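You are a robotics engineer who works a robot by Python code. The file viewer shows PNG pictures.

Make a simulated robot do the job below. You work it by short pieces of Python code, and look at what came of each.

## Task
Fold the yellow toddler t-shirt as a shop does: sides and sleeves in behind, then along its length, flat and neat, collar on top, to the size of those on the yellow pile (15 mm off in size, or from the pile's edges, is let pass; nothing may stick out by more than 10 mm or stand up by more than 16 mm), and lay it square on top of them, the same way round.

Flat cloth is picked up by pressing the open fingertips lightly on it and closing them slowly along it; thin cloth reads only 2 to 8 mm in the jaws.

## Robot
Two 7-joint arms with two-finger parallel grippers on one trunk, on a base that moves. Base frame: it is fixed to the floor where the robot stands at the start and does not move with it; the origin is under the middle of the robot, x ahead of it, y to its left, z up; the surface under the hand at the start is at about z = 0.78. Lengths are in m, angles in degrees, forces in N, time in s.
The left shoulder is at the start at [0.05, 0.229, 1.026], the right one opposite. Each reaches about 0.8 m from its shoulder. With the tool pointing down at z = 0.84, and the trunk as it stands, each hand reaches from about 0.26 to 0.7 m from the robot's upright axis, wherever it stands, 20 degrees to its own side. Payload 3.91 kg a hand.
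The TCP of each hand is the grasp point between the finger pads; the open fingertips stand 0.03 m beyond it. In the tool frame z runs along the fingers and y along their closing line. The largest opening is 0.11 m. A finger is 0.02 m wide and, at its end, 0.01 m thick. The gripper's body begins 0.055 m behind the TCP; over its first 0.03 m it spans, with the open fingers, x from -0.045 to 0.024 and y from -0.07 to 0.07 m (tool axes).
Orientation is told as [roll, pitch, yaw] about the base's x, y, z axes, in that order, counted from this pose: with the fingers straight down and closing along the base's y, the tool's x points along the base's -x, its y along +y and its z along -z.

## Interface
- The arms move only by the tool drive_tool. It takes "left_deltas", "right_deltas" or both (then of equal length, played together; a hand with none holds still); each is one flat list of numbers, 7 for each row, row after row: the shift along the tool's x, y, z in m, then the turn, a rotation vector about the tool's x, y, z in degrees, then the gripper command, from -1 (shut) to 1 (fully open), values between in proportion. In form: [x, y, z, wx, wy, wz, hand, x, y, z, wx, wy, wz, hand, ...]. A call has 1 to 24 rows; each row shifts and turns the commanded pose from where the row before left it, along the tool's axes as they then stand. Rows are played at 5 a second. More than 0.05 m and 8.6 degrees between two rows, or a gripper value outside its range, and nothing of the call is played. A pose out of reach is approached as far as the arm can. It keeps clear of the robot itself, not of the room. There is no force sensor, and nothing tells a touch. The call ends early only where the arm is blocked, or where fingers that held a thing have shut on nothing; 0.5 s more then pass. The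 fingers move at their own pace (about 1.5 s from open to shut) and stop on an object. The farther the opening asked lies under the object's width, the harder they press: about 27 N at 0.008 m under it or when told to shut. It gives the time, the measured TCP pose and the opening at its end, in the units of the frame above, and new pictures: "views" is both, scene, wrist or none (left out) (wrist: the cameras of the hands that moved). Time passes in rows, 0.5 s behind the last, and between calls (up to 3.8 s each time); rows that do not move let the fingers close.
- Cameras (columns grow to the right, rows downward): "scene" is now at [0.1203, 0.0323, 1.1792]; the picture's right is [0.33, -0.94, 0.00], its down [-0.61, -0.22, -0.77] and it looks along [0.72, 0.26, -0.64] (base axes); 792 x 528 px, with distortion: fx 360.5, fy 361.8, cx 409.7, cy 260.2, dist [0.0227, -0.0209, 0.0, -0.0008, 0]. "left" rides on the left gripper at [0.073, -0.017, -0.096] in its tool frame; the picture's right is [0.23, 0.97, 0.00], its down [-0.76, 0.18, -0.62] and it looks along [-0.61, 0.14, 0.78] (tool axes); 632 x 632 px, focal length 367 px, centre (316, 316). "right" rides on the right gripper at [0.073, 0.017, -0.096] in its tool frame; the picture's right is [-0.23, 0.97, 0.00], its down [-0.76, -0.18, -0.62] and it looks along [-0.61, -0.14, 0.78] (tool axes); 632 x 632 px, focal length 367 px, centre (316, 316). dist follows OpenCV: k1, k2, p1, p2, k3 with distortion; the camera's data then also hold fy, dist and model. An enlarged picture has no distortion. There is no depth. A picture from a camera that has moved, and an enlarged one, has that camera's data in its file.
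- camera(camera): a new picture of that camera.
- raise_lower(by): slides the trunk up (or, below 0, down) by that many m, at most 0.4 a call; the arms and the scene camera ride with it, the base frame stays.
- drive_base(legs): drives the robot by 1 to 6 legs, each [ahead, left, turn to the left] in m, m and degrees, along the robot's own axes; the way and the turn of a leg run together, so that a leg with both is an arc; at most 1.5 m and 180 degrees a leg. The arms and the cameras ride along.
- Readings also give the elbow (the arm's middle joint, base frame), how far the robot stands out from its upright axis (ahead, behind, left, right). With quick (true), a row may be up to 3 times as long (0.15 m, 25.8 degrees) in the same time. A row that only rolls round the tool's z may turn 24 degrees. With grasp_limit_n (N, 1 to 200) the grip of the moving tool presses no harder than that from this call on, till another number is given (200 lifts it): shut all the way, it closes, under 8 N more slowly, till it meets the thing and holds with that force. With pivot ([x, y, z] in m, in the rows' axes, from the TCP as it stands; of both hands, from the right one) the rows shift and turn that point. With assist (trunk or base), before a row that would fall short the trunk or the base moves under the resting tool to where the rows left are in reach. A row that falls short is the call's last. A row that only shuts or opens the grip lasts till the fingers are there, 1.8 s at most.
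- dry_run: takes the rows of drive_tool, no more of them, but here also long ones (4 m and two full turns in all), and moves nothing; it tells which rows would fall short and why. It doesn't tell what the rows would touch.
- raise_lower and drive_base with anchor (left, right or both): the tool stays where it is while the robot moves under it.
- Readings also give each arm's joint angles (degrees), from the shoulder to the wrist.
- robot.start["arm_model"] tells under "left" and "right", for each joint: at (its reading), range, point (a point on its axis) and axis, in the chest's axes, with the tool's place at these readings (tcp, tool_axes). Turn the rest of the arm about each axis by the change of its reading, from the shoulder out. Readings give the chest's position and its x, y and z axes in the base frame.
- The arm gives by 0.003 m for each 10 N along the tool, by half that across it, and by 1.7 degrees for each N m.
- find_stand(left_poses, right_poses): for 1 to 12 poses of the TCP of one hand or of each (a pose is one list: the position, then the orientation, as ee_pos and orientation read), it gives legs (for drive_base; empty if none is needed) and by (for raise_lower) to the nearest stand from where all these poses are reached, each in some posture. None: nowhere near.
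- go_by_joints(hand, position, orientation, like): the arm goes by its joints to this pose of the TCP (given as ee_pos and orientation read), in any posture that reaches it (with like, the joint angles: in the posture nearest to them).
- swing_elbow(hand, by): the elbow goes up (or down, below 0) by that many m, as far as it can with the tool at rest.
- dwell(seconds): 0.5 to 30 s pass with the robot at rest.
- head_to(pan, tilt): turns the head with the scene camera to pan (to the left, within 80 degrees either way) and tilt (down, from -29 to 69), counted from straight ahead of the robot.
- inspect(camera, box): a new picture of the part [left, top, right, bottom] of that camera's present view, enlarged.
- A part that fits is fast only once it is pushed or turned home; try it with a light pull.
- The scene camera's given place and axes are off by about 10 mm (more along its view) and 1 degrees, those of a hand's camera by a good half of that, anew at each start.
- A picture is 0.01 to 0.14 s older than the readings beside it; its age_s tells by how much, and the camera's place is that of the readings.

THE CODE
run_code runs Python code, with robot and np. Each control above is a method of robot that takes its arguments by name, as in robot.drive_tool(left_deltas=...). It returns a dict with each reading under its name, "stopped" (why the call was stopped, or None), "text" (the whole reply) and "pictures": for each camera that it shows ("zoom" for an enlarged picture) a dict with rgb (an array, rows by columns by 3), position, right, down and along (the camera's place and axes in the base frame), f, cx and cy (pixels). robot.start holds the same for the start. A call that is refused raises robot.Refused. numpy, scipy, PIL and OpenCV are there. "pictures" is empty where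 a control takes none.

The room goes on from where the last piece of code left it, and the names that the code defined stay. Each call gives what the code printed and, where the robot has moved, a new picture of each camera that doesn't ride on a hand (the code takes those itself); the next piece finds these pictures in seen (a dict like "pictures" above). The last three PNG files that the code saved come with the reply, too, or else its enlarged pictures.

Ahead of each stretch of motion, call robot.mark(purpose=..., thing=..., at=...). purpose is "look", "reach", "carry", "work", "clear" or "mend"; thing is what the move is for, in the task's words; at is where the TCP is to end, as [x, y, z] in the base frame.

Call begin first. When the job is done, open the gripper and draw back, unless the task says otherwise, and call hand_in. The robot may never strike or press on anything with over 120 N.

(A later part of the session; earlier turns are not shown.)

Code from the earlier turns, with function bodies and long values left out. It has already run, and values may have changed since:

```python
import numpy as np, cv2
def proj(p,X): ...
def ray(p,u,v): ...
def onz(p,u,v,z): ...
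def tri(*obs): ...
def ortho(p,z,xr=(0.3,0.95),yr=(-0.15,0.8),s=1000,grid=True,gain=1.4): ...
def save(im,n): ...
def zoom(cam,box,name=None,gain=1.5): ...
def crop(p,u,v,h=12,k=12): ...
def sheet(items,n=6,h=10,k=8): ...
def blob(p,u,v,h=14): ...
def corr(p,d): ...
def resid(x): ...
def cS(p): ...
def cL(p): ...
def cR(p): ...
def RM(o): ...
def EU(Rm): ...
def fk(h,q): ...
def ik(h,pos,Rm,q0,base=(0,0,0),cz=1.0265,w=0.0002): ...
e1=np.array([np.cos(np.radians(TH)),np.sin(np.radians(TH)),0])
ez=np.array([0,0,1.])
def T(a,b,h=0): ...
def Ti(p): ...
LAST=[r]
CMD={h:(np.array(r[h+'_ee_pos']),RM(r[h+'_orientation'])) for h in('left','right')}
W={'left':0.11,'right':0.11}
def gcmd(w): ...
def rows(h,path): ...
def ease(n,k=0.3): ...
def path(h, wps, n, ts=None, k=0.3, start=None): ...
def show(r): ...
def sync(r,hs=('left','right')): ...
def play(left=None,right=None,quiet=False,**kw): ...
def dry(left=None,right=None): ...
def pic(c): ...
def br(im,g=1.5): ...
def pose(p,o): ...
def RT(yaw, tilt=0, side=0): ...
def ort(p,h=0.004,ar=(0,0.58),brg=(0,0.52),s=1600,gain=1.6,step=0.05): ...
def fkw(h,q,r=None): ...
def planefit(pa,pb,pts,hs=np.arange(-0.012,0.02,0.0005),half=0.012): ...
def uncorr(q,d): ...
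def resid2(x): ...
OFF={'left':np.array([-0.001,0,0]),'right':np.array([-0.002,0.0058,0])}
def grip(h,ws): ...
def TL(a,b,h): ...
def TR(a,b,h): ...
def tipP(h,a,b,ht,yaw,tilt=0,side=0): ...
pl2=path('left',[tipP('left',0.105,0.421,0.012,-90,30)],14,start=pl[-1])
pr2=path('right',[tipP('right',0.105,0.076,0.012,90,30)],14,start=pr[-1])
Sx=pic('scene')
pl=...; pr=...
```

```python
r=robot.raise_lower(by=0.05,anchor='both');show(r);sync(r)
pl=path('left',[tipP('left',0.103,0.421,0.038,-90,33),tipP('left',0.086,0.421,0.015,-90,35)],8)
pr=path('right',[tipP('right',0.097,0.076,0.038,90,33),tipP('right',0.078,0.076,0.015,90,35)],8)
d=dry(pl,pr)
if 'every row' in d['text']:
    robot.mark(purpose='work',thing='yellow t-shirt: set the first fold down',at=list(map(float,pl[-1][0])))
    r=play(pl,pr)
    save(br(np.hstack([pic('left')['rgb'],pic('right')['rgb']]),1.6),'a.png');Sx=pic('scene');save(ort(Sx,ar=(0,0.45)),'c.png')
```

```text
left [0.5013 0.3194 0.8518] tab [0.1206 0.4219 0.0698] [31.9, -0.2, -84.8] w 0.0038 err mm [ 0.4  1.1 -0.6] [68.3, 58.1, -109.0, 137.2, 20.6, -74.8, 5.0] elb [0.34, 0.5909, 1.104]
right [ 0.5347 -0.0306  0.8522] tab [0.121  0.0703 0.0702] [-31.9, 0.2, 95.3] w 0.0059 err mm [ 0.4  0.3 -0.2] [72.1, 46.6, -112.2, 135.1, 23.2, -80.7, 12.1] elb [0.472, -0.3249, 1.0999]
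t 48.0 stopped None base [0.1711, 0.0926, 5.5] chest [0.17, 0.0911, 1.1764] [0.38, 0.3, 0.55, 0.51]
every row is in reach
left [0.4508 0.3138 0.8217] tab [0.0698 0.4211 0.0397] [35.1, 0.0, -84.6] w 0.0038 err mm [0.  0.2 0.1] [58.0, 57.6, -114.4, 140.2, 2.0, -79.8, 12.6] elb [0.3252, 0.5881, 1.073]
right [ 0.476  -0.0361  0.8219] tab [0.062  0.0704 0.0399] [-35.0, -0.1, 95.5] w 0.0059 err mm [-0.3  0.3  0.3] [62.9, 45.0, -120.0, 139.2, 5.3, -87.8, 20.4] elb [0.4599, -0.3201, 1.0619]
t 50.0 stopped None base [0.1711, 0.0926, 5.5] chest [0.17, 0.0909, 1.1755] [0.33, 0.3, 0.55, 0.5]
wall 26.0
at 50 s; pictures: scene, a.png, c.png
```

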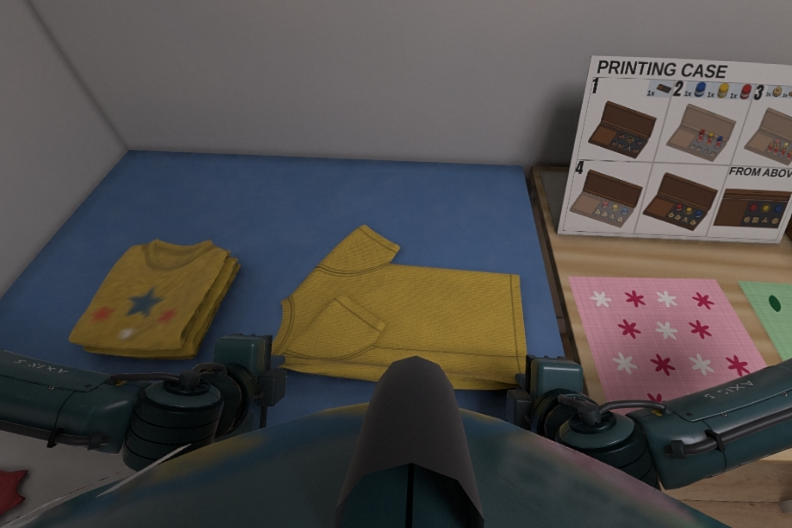

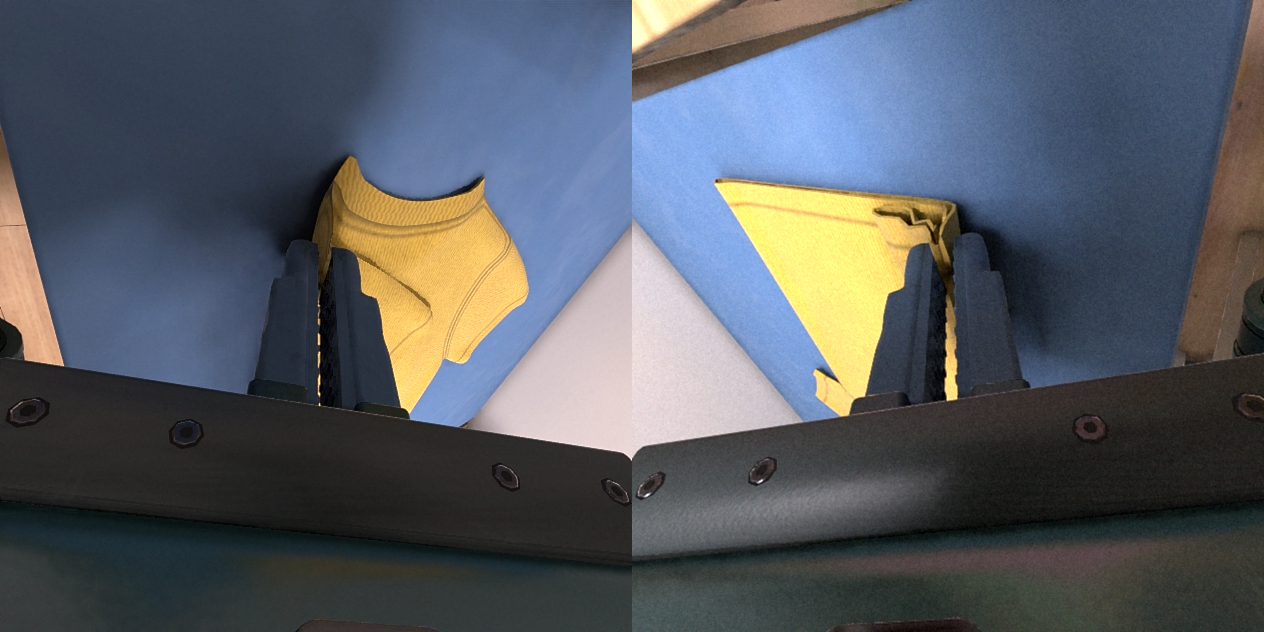

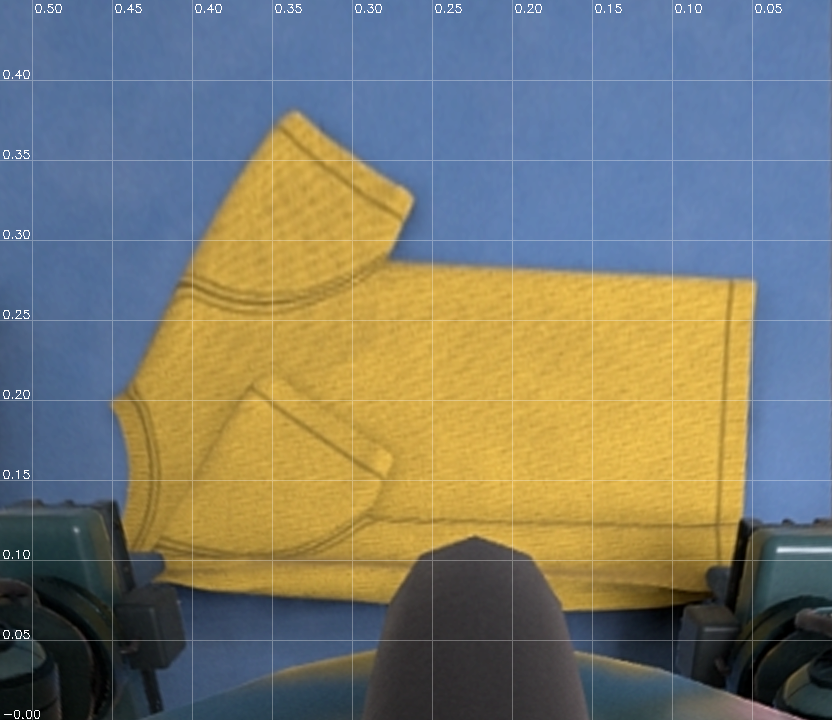

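```python
def W_(t,w): return (t[0],t[1],w)
def rel(h,a,b,yaw):
    p1=[W_(tipP(h,a,b,0.017,yaw,35),0.022)]*1
    p1=p1+[(p1[0][0],p1[0][1],0.026)]
    return p1+path(h,[W_(tipP(h,a-0.02,b,0.043,yaw,22),0.03),W_(tipP(h,a-0.012,b,0.085,yaw,4),0.04)],7,start=p1[-1])
pl=rel('left',0.086,0.421,-90);pr=rel('right',0.078,0.076,90)
d=dry(pl,pr)
if 'every row' in d['text']:
    robot.mark(purpose='clear',thing='yellow t-shirt: let go of the first fold',at=list(map(float,pl[-1][0])))
    r=play(pl,pr)
    save(br(np.hstack([pic('left')['rgb'],pic('right')['rgb']]),1.4),'a.png');Sx=pic('scene');save(ort(Sx,ar=(0,0.45)),'c.png')
```

```text
left hand would fall short: row 5 (row 5: joint 4 at its end (1 is at the shoulder); short by 0.01 m and 3.0 degrees; another posture of the arm reaches the last pose; with assist the robot looks for a place from which the rows are in reach)
at 50 s; pictures: scene
```

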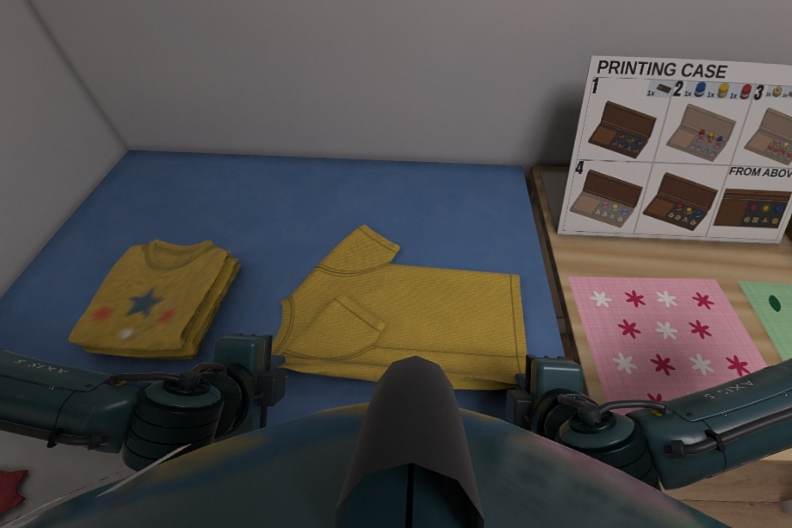

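```python
def rel(h,a,b,yaw):
    p1=[W_(tipP(h,a,b,0.017,yaw,35),0.022)]*1
    p1=p1+[(p1[0][0],p1[0][1],0.026)]
    return p1+path(h,[W_(tipP(h,a-0.02,b,0.036,yaw,13),0.03),W_(tipP(h,a-0.005,b,0.085,yaw,-3),0.04)],8,start=p1[-1],ts=[0.55,1])
pl=rel('left',0.086,0.421,-90);pr=rel('right',0.078,0.076,90)
d=dry(pl,pr)
if 'every row' in d['text']:
    robot.mark(purpose='clear',thing='yellow t-shirt: let go of the first fold',at=list(map(float,pl[-1][0])))
    r=play(pl,pr)
    save(br(np.hstack([pic('left')['rgb'],pic('right')['rgb']]),1.4),'a.png');Sx=pic('scene');save(ort(Sx,ar=(0,0.45)),'c.png')
```

```text
every row is in reach
left [0.4641 0.3145 0.8973] tab [0.0831 0.4205 0.1153] [-2.7, -0.1, -84.6] w 0.0399 err mm [-0.4 -0.4  0.3] [80.2, 56.8, -99.3, 131.2, 76.9, -81.1, -14.2] elb [0.358, 0.588, 1.1419]
right [ 0.4892 -0.0356  0.8963] tab [0.0752 0.0696 0.1143] [2.7, 0.2, 95.3] w 0.0399 err mm [-0.8 -0.5 -0.7] [81.7, 48.1, -101.5, 130.9, 76.7, -80.9, -5.8] elb [0.479, -0.329, 1.1411]
t 53.1 stopped None base [0.1711, 0.0926, 5.5] chest [0.1701, 0.091, 1.1771] [0.38, 0.3, 0.54, 0.51]
wall 21.4
at 53 s; pictures: scene, a.png, c.png
```

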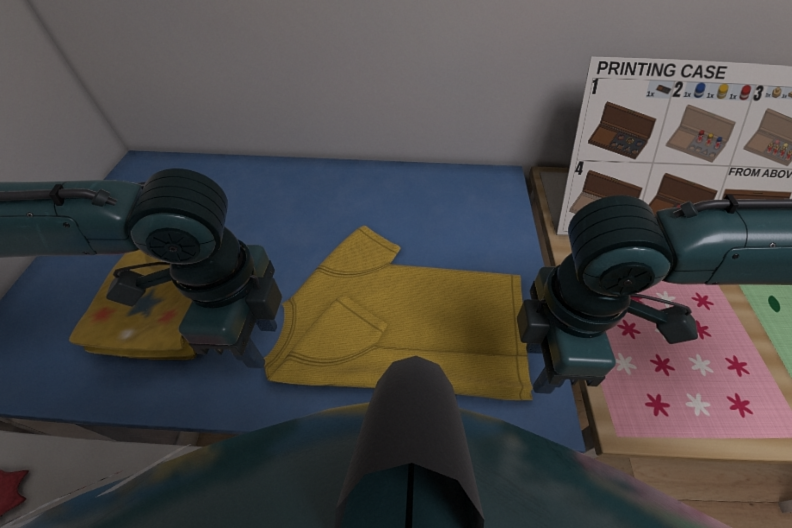

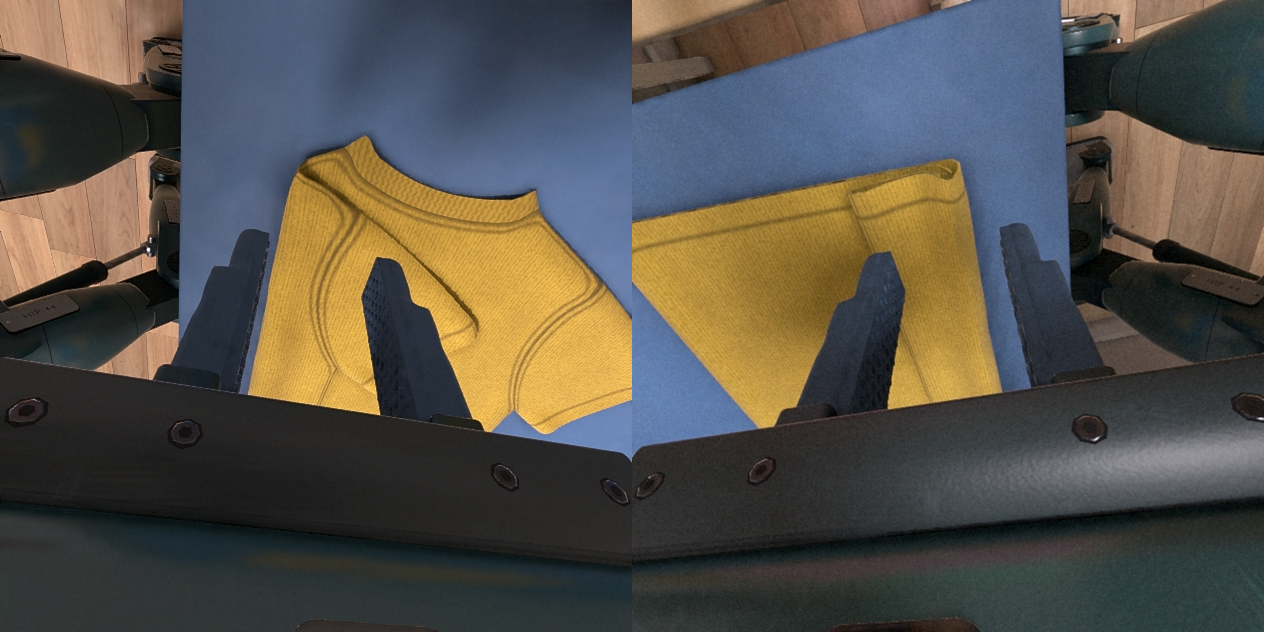

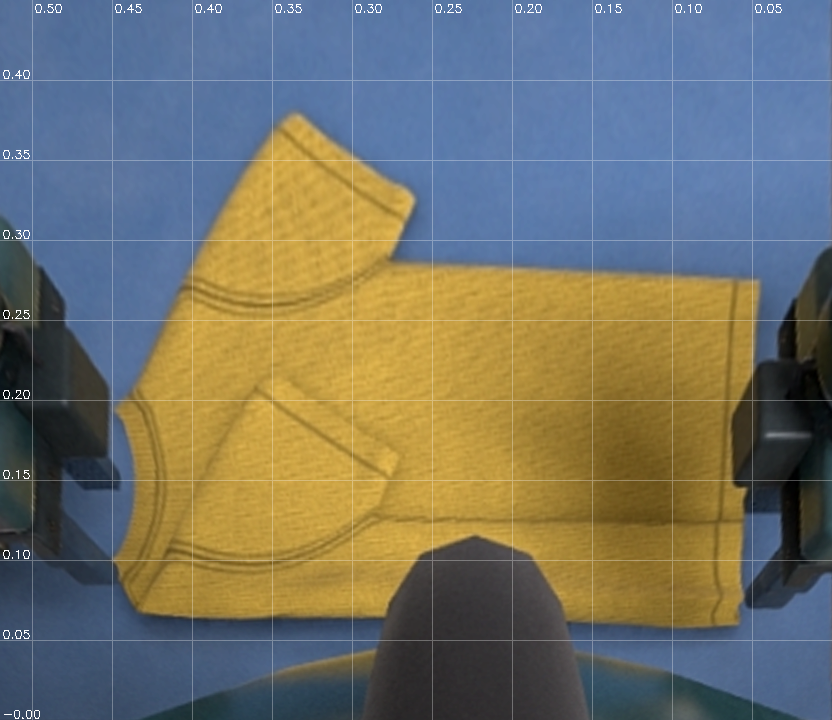

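```python
def picO(h):
    p=pic(h);p['position']=p['position']+OFF[h];return p
zr=zoom('right',[200,120,360,280],'a.png',1.5);zl_=zoom('left',[260,110,420,270],'b.png',1.5)
Lx,Rx=picO('left'),picO('right')
save(np.hstack([ort(Lx,0.006,ar=(0.03,0.33),brg=(0.25,0.48),s=2400,gain=1.3,step=0.025),ort(Rx,0.006,ar=(0.03,0.33),brg=(0.02,0.2),s=2400,gain=1.3,step=0.025)]),'c.png')
```

```text
at 53 s; pictures: a.png, b.png, c.png
```

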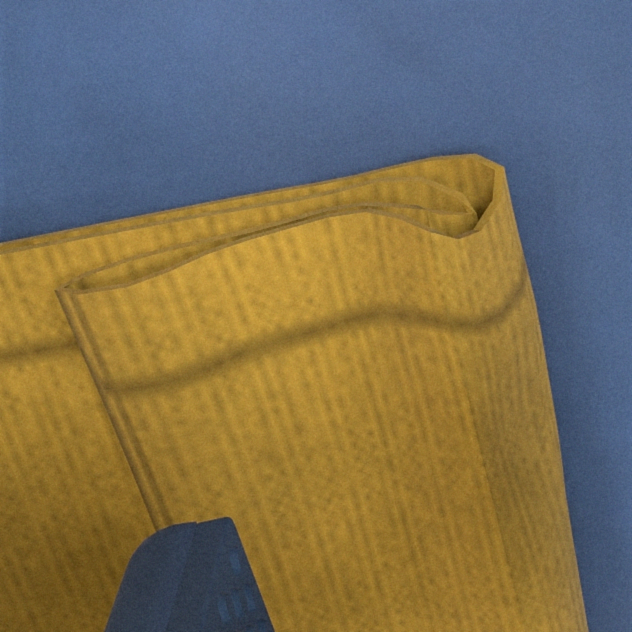

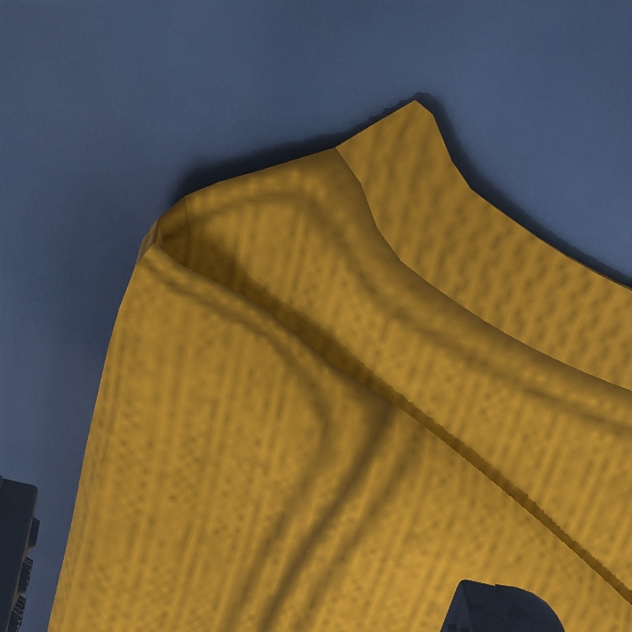

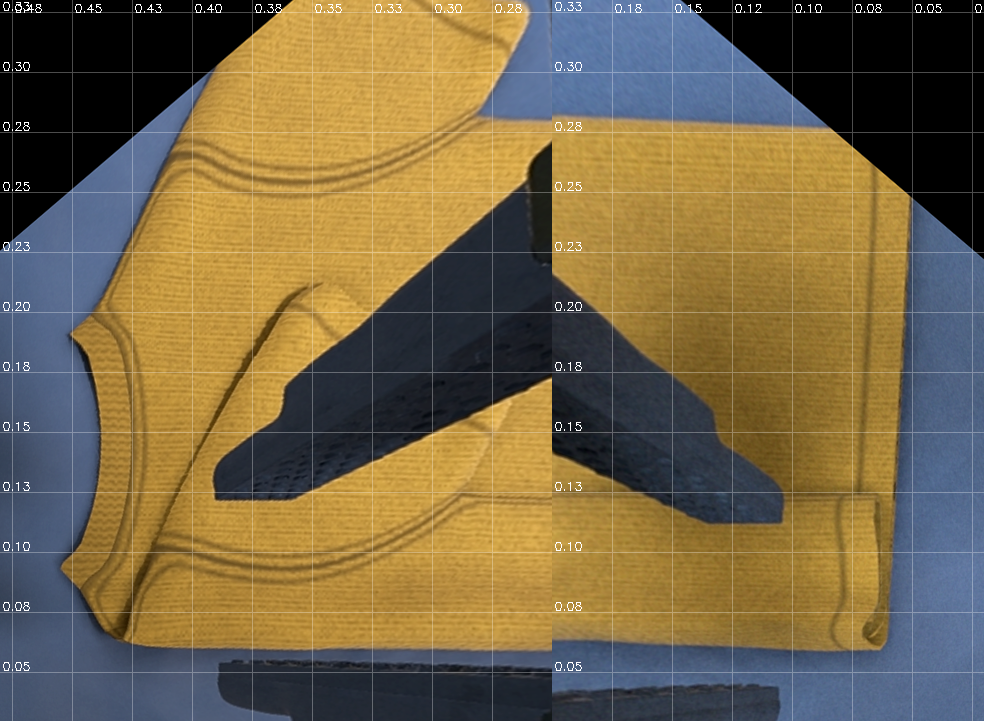

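```python
pl=path('left',[(TL(0.25,0.36,0.10),RT(-90),0.037),(TL(0.345,0.331,0.065),RT(-90),0.037),(TL(0.351,0.330,0.044),RT(-90),0.037)],13)
pr=path('right',[(TR(0.19,0.07,0.10),RT(90),0.035),(TR(0.252,0.066,0.065),RT(90),0.035),(TR(0.257,0.066,0.042),RT(90),0.035)],13)
d=dry(pl,pr)
if 'every row' in d['text']:
    robot.mark(purpose='reach',thing='yellow t-shirt: second sleeve and hem corner',at=list(map(float,pl[-1][0])))
    r=play(pl,pr)
    Lx,Rx=picO('left'),picO('right');Sx=pic('scene')
    save(br(np.hstack([Lx['rgb'],Rx['rgb']]),1.4),'a.png');save(ort(Sx,ar=(0,0.45)),'c.png')
    save(np.hstack([ort(Lx,0.003,ar=(0.25,0.42),brg=(0.25,0.42),s=3000,gain=1.4,step=0.02),ort(Rx,0.003,ar=(0.15,0.32),brg=(0.0,0.17),s=3000,gain=1.4,step=0.02)]),'b.png')
```

```text
every row is in reach
left [0.74   0.2496 0.8269] tab [0.3517 0.33   0.0449] [0.4, 0.2, -84.5] w 0.0367 err mm [-0.3  0.   0.9] [76.0, 12.4, -95.9, 51.1, 84.3, -74.4, -49.5] elb [0.491, 0.398, 1.099]
right [ 0.672  -0.0281  0.8247] tab [0.2579 0.0599 0.0427] [-0.1, 0.2, 95.4] w 0.0339 err mm [-0.5 -0.2  0.7] [76.7, 34.0, -100.0, 86.5, 79.3, -72.3, -34.9] elb [0.5139, -0.2651, 1.1099]
t 56.7 stopped None base [0.1711, 0.0926, 5.5] chest [0.1702, 0.0911, 1.1754] [0.64, 0.3, 0.34, 0.45]
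wall 5.3
Traceback (most recent call last):
  File "code37", line 10, in <module>
    save(np.hstack([ort(Lx,0.003,ar=(0.25,0.42),brg=(0.25,0.42),s=3000,gain=1.4,step=0.02),ort(Rx,0.003,ar=(0.15,0.32),brg=(0.0,0.17),s=3000,gain=1.4,step=0.02)]),'b.png')
         ~~~~~~~~~^^^^^^^^^^^^^^^^^^^^^^^^^^^^^^^^^^^^^^^^^^^^^^^^^^^^^^^^^^^^^^^^^^^^^^^^^^^^^^^^^^^^^^^^^^^^^^^^^^^^^^^^^^^^^^^^^^^^^^^^^^^^^^^^^^^^^^^^^^^^^^^^
ValueError: all the input array dimensions except for the concatenation axis must match exactly, but along dimension 0, the array at index 0 has size 510 and the array at index 1 has size 511
at 57 s; pictures: scene, a.png, c.png
```

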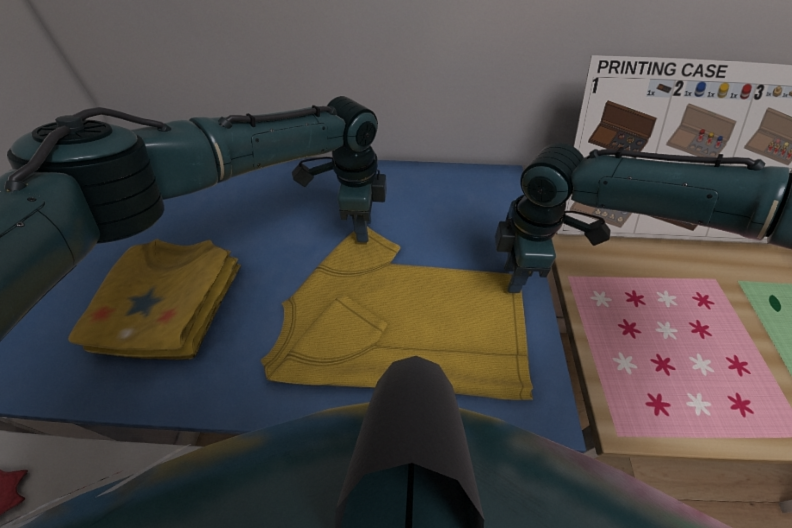

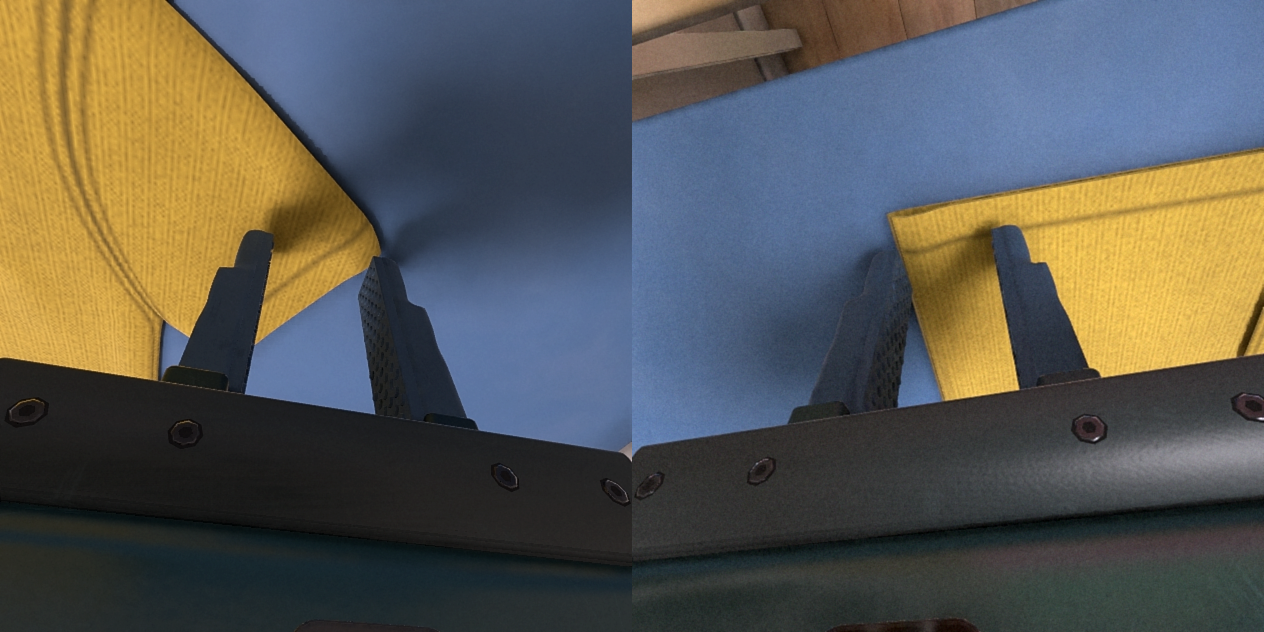

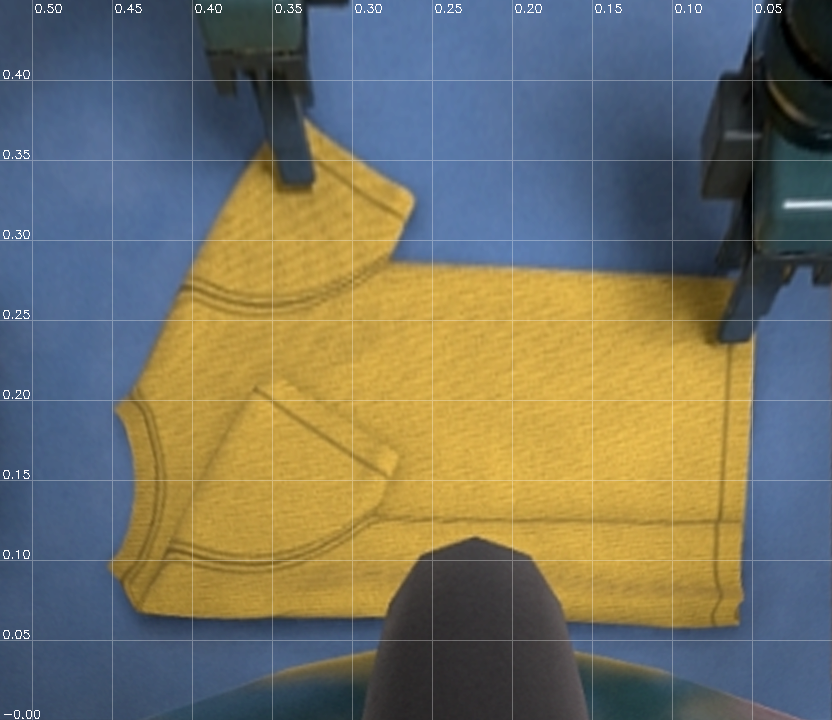

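```python
def hs(*ims):
    H=max(i.shape[0] for i in ims);return np.hstack([np.pad(i,((0,H-i.shape[0]),(0,0),(0,0))) for i in ims])
def foot(h,p,hh,ar,brg,s=3000,gain=1.4,at=None):
    im=ort(p,hh,ar=ar,brg=brg,s=s,gain=gain,step=0.02);r=LAST[0]
    P_=np.array(r[h+'_ee_pos'])+OFF[h];Rm=RM(r[h+'_orientation']);w=r[h+'_width']
    for sy in(1,-1):
        q=[Ti(P_+Rm@[sx*0.01,sy*(w/2+0.001+t),0.03]) for sx,t in((1,0),(-1,0),(-1,0.009),(1,0.009))]
        cv2.polylines(im,[np.array([[(brg[1]-b)*s,(ar[1]-a)*s] for a,b,_ in q],np.int32)],True,(255,0,0),1)
    return im
save(hs(foot('left',Lx,0.0045,(0.25,0.42),(0.25,0.42)),foot('right',Rx,0.002,(0.15,0.32),(0.0,0.17))),'b.png')
```

```text
at 57 s; pictures: b.png
```

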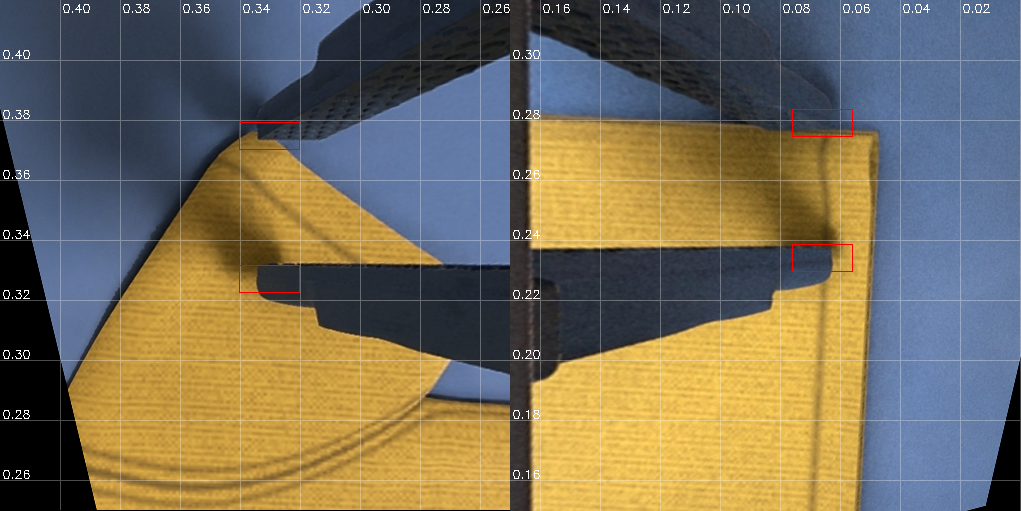

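```python
gl=TL(0.347,0.335,0.0308);gr=TR(0.255,0.065,0.029)
robot.mark(purpose='reach',thing='yellow t-shirt: second sleeve and hem corner',at=list(map(float,gl)))
r=play(left=path('left',[(gl+ez*0.006,),(gl,)],4),right=path('right',[(gr+ez*0.006,),(gr,)],4))
save(br(hs(zoom('left',[200,150,450,400])['rgb'],zoom('right',[190,150,440,400])['rgb']),1.5),'a.png')
```

```text
left [0.7358 0.2545 0.815 ] tab [0.348  0.3352 0.033 ] [0.4, 0.2, -84.5] w 0.0367 err mm [-0.   0.3  2.2] [74.7, 13.1, -96.1, 51.5, 83.5, -73.2, -49.5] elb [0.4882, 0.4009, 1.0929]
right [ 0.6701 -0.029   0.8124] tab [0.2559 0.0592 0.0304] [-0.1, 0.3, 95.4] w 0.0339 err mm [-0.6  0.1  1.4] [75.3, 33.7, -100.3, 85.7, 78.4, -71.1, -35.1] elb [0.513, -0.264, 1.104]
t 57.8 stopped None base [0.1711, 0.0926, 5.5] chest [0.1699, 0.0911, 1.1755] [0.64, 0.3, 0.35, 0.45]
wall 16.6
at 58 s; pictures: scene, a.png
```

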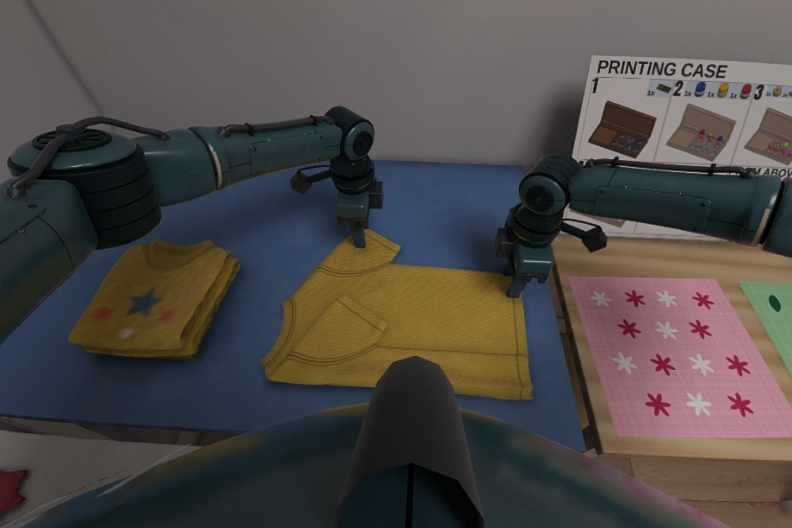

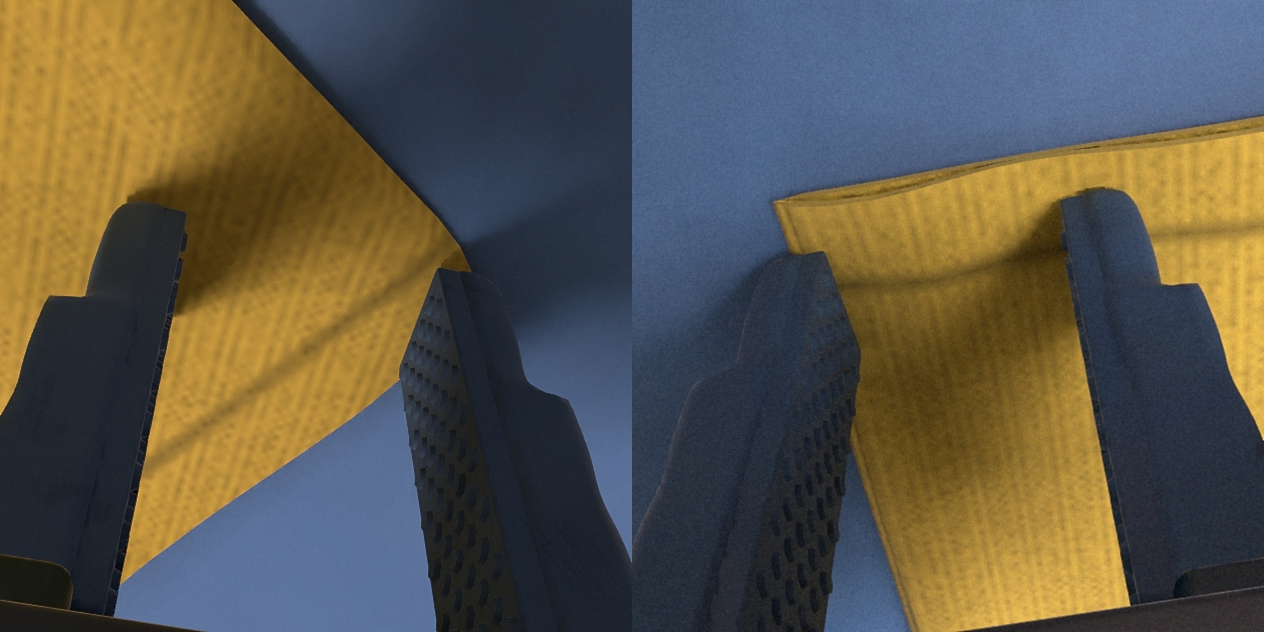

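```python
def pinch(h,dirn,ws,wend=0.005):
    p,Rm=CMD[h];w0=W[h];out=[]
    for w in ws: out.append((p+dirn*(w0-max(w,wend))/2,Rm,w))
    return out
robot.mark(purpose='work',thing='yellow t-shirt: pinch sleeve tip and hem corner',at=list(map(float,gl-e1*0.016)))
r=play(pinch('left',-e1,[0.033,0.029,0.025,0.021,0.017,0.013,0.0,0.0]),pinch('right',-e1,[0.031,0.027,0.023,0.019,0.0155,0.012,0.0,0.0]))
save(br(hs(zoom('left',[200,150,450,400])['rgb'],zoom('right',[190,150,440,400])['rgb']),1.5),'a.png')
Sx=pic('scene');save(ort(Sx,ar=(0,0.45)),'c.png')
```

```text
left [0.7204 0.2521 0.8148] tab [0.3324 0.3343 0.0328] [0.4, 0.1, -84.5] w 0.0053 err mm [ 0.5 -0.6  2. ] [74.6, 16.0, -96.4, 58.1, 82.4, -73.1, -45.6] elb [0.484, 0.416, 1.0929]
right [ 0.6557 -0.0305  0.8125] tab [0.2414 0.059  0.0305] [-0.3, 0.2, 95.5] w 0.0042 err mm [-0.   0.   1.5] [75.1, 35.4, -100.6, 89.8, 76.9, -71.1, -32.5] elb [0.5091, -0.272, 1.1041]
t 59.6 stopped None base [0.1712, 0.0926, 5.5] chest [0.17, 0.0911, 1.1754] [0.62, 0.3, 0.36, 0.46]
wall 31.4
at 60 s; pictures: scene, a.png, c.png
```

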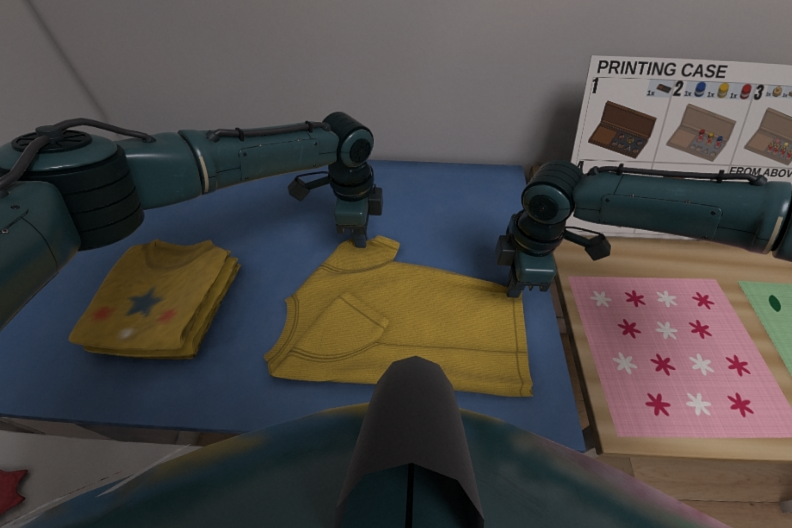

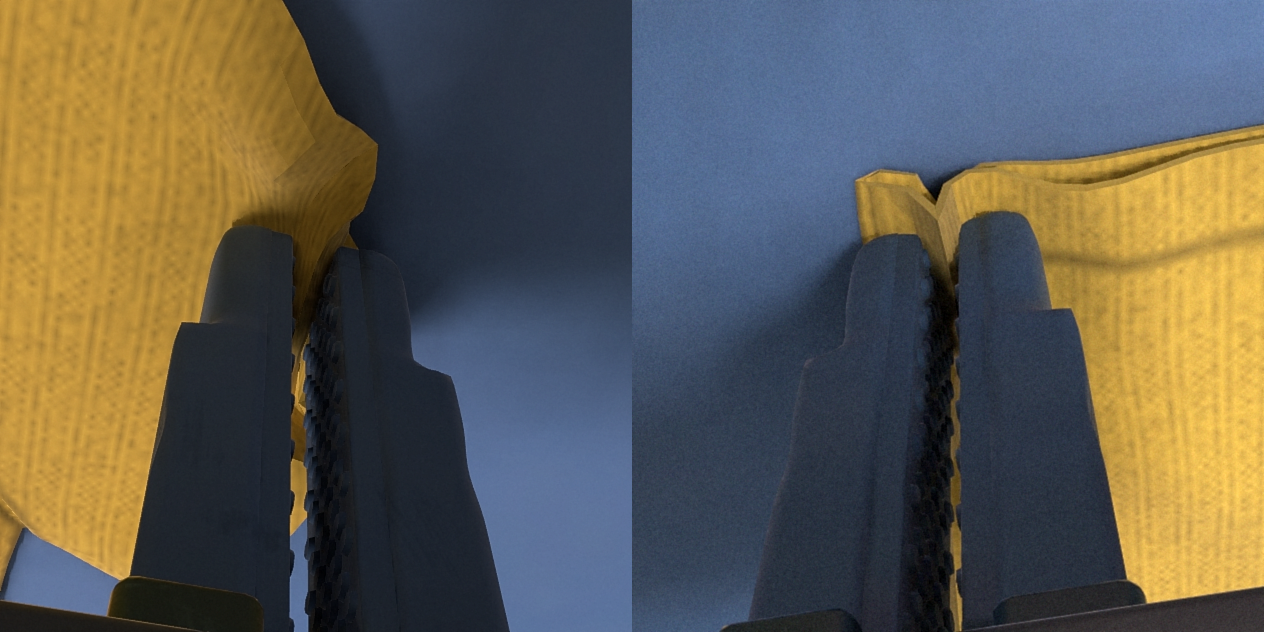

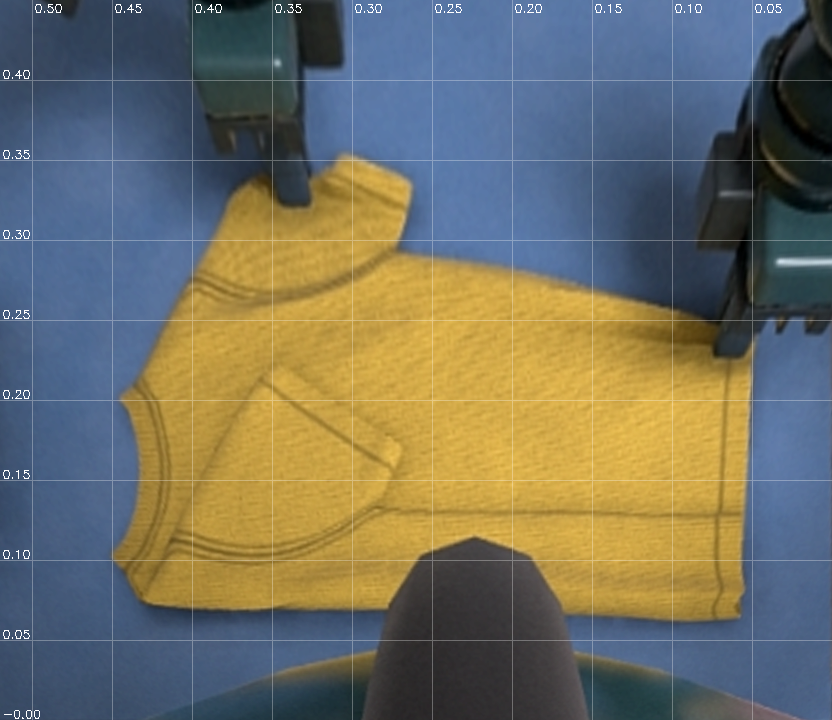

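```python
pl=path('left',[tipP('left',0.325,0.336,0.03,-90,3),tipP('left',0.295,0.338,0.07,-90,12),tipP('left',0.245,0.341,0.092,-90,22),tipP('left',0.195,0.343,0.078,-90,30)],14,ts=[0.2,0.45,0.72,1])
pr=path('right',[tipP('right',0.239,0.065,0.012,90,3),tipP('right',0.234,0.065,0.025,90,13),tipP('right',0.222,0.065,0.033,90,25),tipP('right',0.208,0.066,0.031,90,35)],14,ts=[0.2,0.45,0.72,1])
d=dry(pl,pr)
if 'every row' in d['text']:
    robot.mark(purpose='work',thing='yellow t-shirt: fold the second side and sleeve in',at=list(map(float,pl[-1][0])))
    r=play(pl,pr)
    Lx,Rx=picO('left'),picO('right');Sx=pic('scene')
    save(br(np.hstack([Lx['rgb'],Rx['rgb']]),1.4),'a.png');save(ort(Sx,ar=(0,0.45)),'c.png')
```

```text
every row is in reach
left [0.5693 0.2461 0.8871] tab [0.1814 0.3425 0.1051] [29.9, 0.2, -84.5] w 0.0049 err mm [ 0.5 -0.3  1.1] [79.7, 38.6, -105.9, 125.4, 39.6, -79.1, 6.9] elb [0.431, 0.524, 1.126]
right [ 0.6057 -0.0339  0.8389] tab [0.1913 0.0604 0.0569] [-35.1, 0.1, 95.4] w 0.0038 err mm [-0.9  0.2  1.3] [70.4, 46.9, -107.2, 122.9, 23.3, -71.4, 4.6] elb [0.4701, -0.326, 1.0959]
t 62.6 stopped None base [0.1711, 0.0926, 5.5] chest [0.17, 0.0912, 1.1768] [0.45, 0.3, 0.47, 0.51]
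wall 48.7
at 63 s; pictures: scene, a.png, c.png
```

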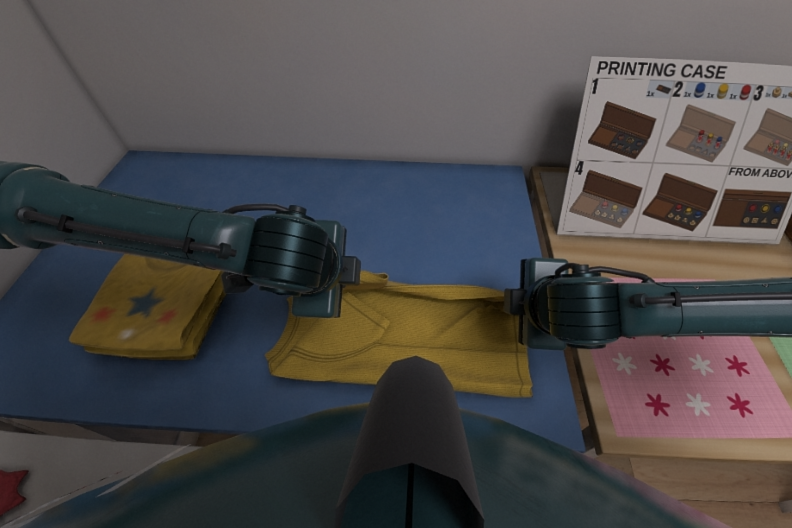

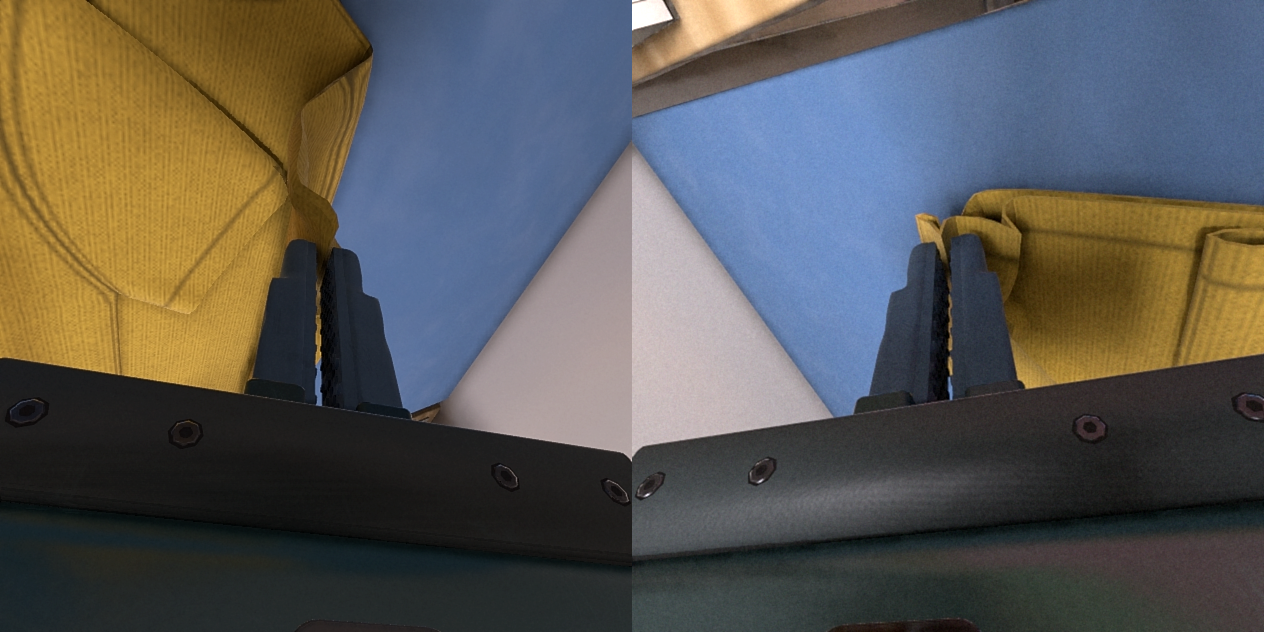

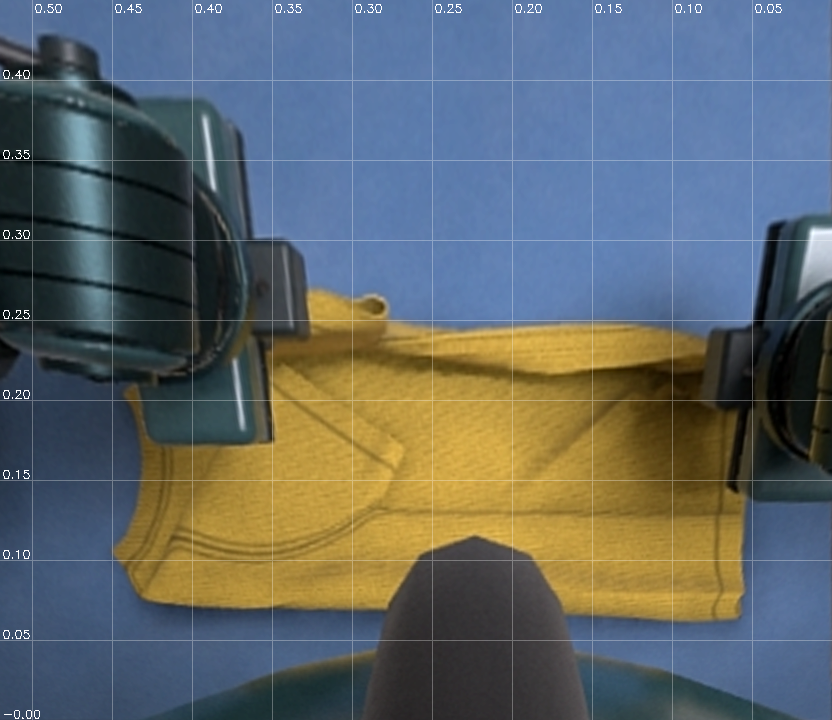

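```python
zoom('right',[260,160,440,340],'a.png',1.8);zoom('scene',[320,240,550,393],'b.png',2.0);zoom('left',[200,0,450,300],'c.png',1.8);
```

```text
at 63 s; pictures: a.png, b.png, c.png
```

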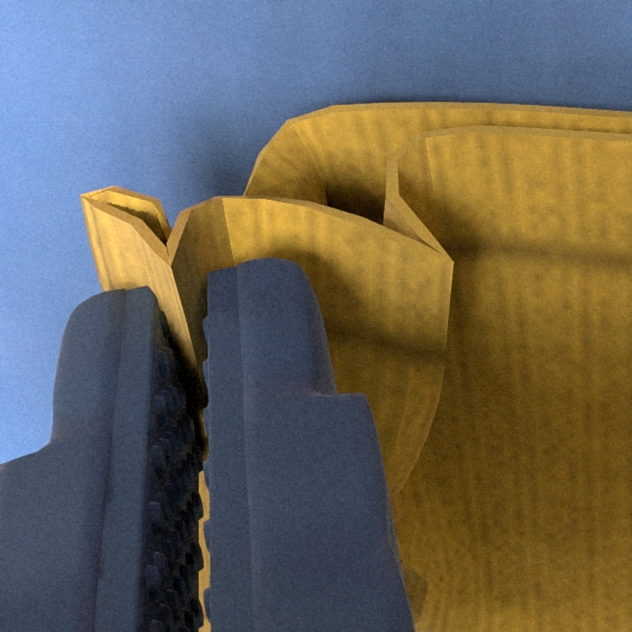

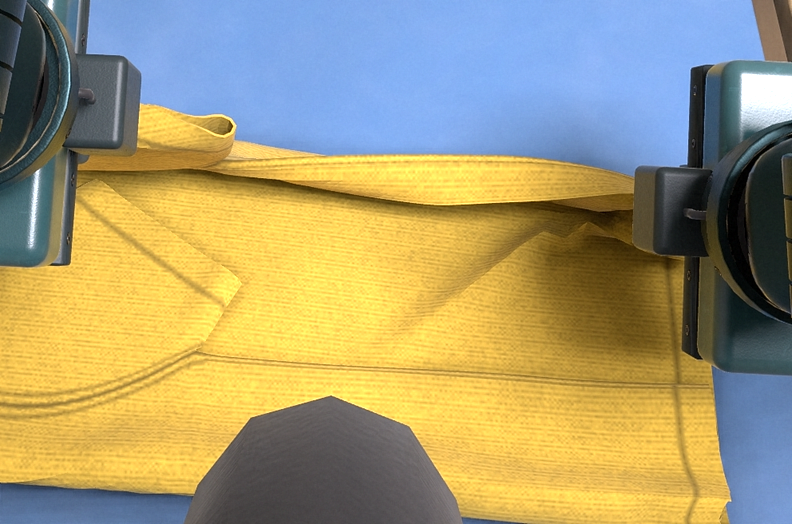

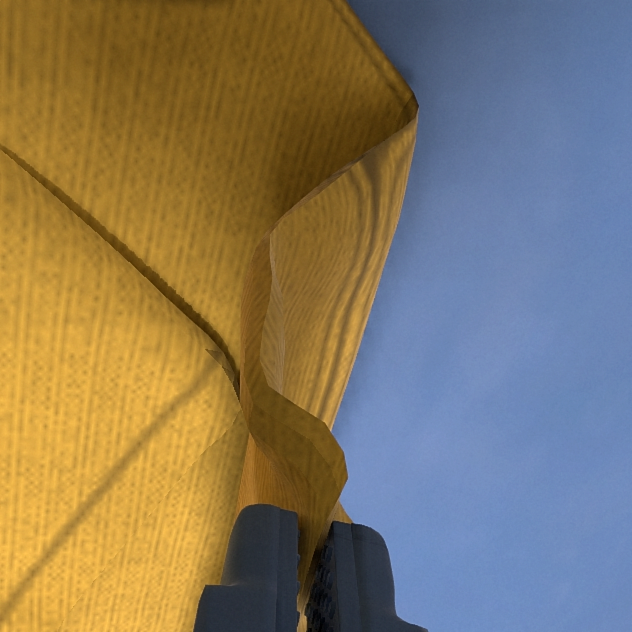

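```python
pl=path('left',[tipP('left',0.163,0.345,0.058,-90,37),tipP('left',0.143,0.346,0.03,-90,42)],9,ts=[0.5,1])
pr=path('right',[tipP('right',0.196,0.066,0.031,90,41),tipP('right',0.187,0.066,0.023,90,45)],9,ts=[0.5,1])
d=dry(pl,pr)
if 'every row' in d['text']:
    robot.mark(purpose='work',thing='yellow t-shirt: lay the second side on the back',at=list(map(float,pl[-1][0])))
    r=play(pl,pr)
    Lx,Rx=picO('left'),picO('right');Sx=pic('scene')
    save(br(np.hstack([Lx['rgb'],Rx['rgb']]),1.4),'a.png');save(ort(Sx,0.008,ar=(0,0.35),s=2000),'c.png')
    zoom('right',[240,140,440,340],'b.png',1.8)
```

```text
every row is in reach
left [0.5123 0.2441 0.8342] tab [0.1245 0.3459 0.0522] [41.9, 0.2, -84.4] w 0.0035 err mm [ 0.6  0.1 -0.1] [68.2, 36.4, -117.6, 131.0, 8.5, -88.2, 21.9] elb [0.4209, 0.514, 1.0711]
right [ 0.5818 -0.0364  0.8269] tab [0.1673 0.0601 0.0449] [-45.0, 0.1, 95.5] w 0.0038 err mm [0.1 0.1 0.7] [64.5, 47.1, -112.0, 126.6, 3.0, -76.4, 13.8] elb [0.4589, -0.328, 1.0729]
t 65.4 stopped None base [0.1711, 0.0926, 5.5] chest [0.17, 0.0911, 1.1764] [0.43, 0.3, 0.47, 0.51]
wall 42.2
at 66 s; pictures: scene, a.png, c.png, b.png
```

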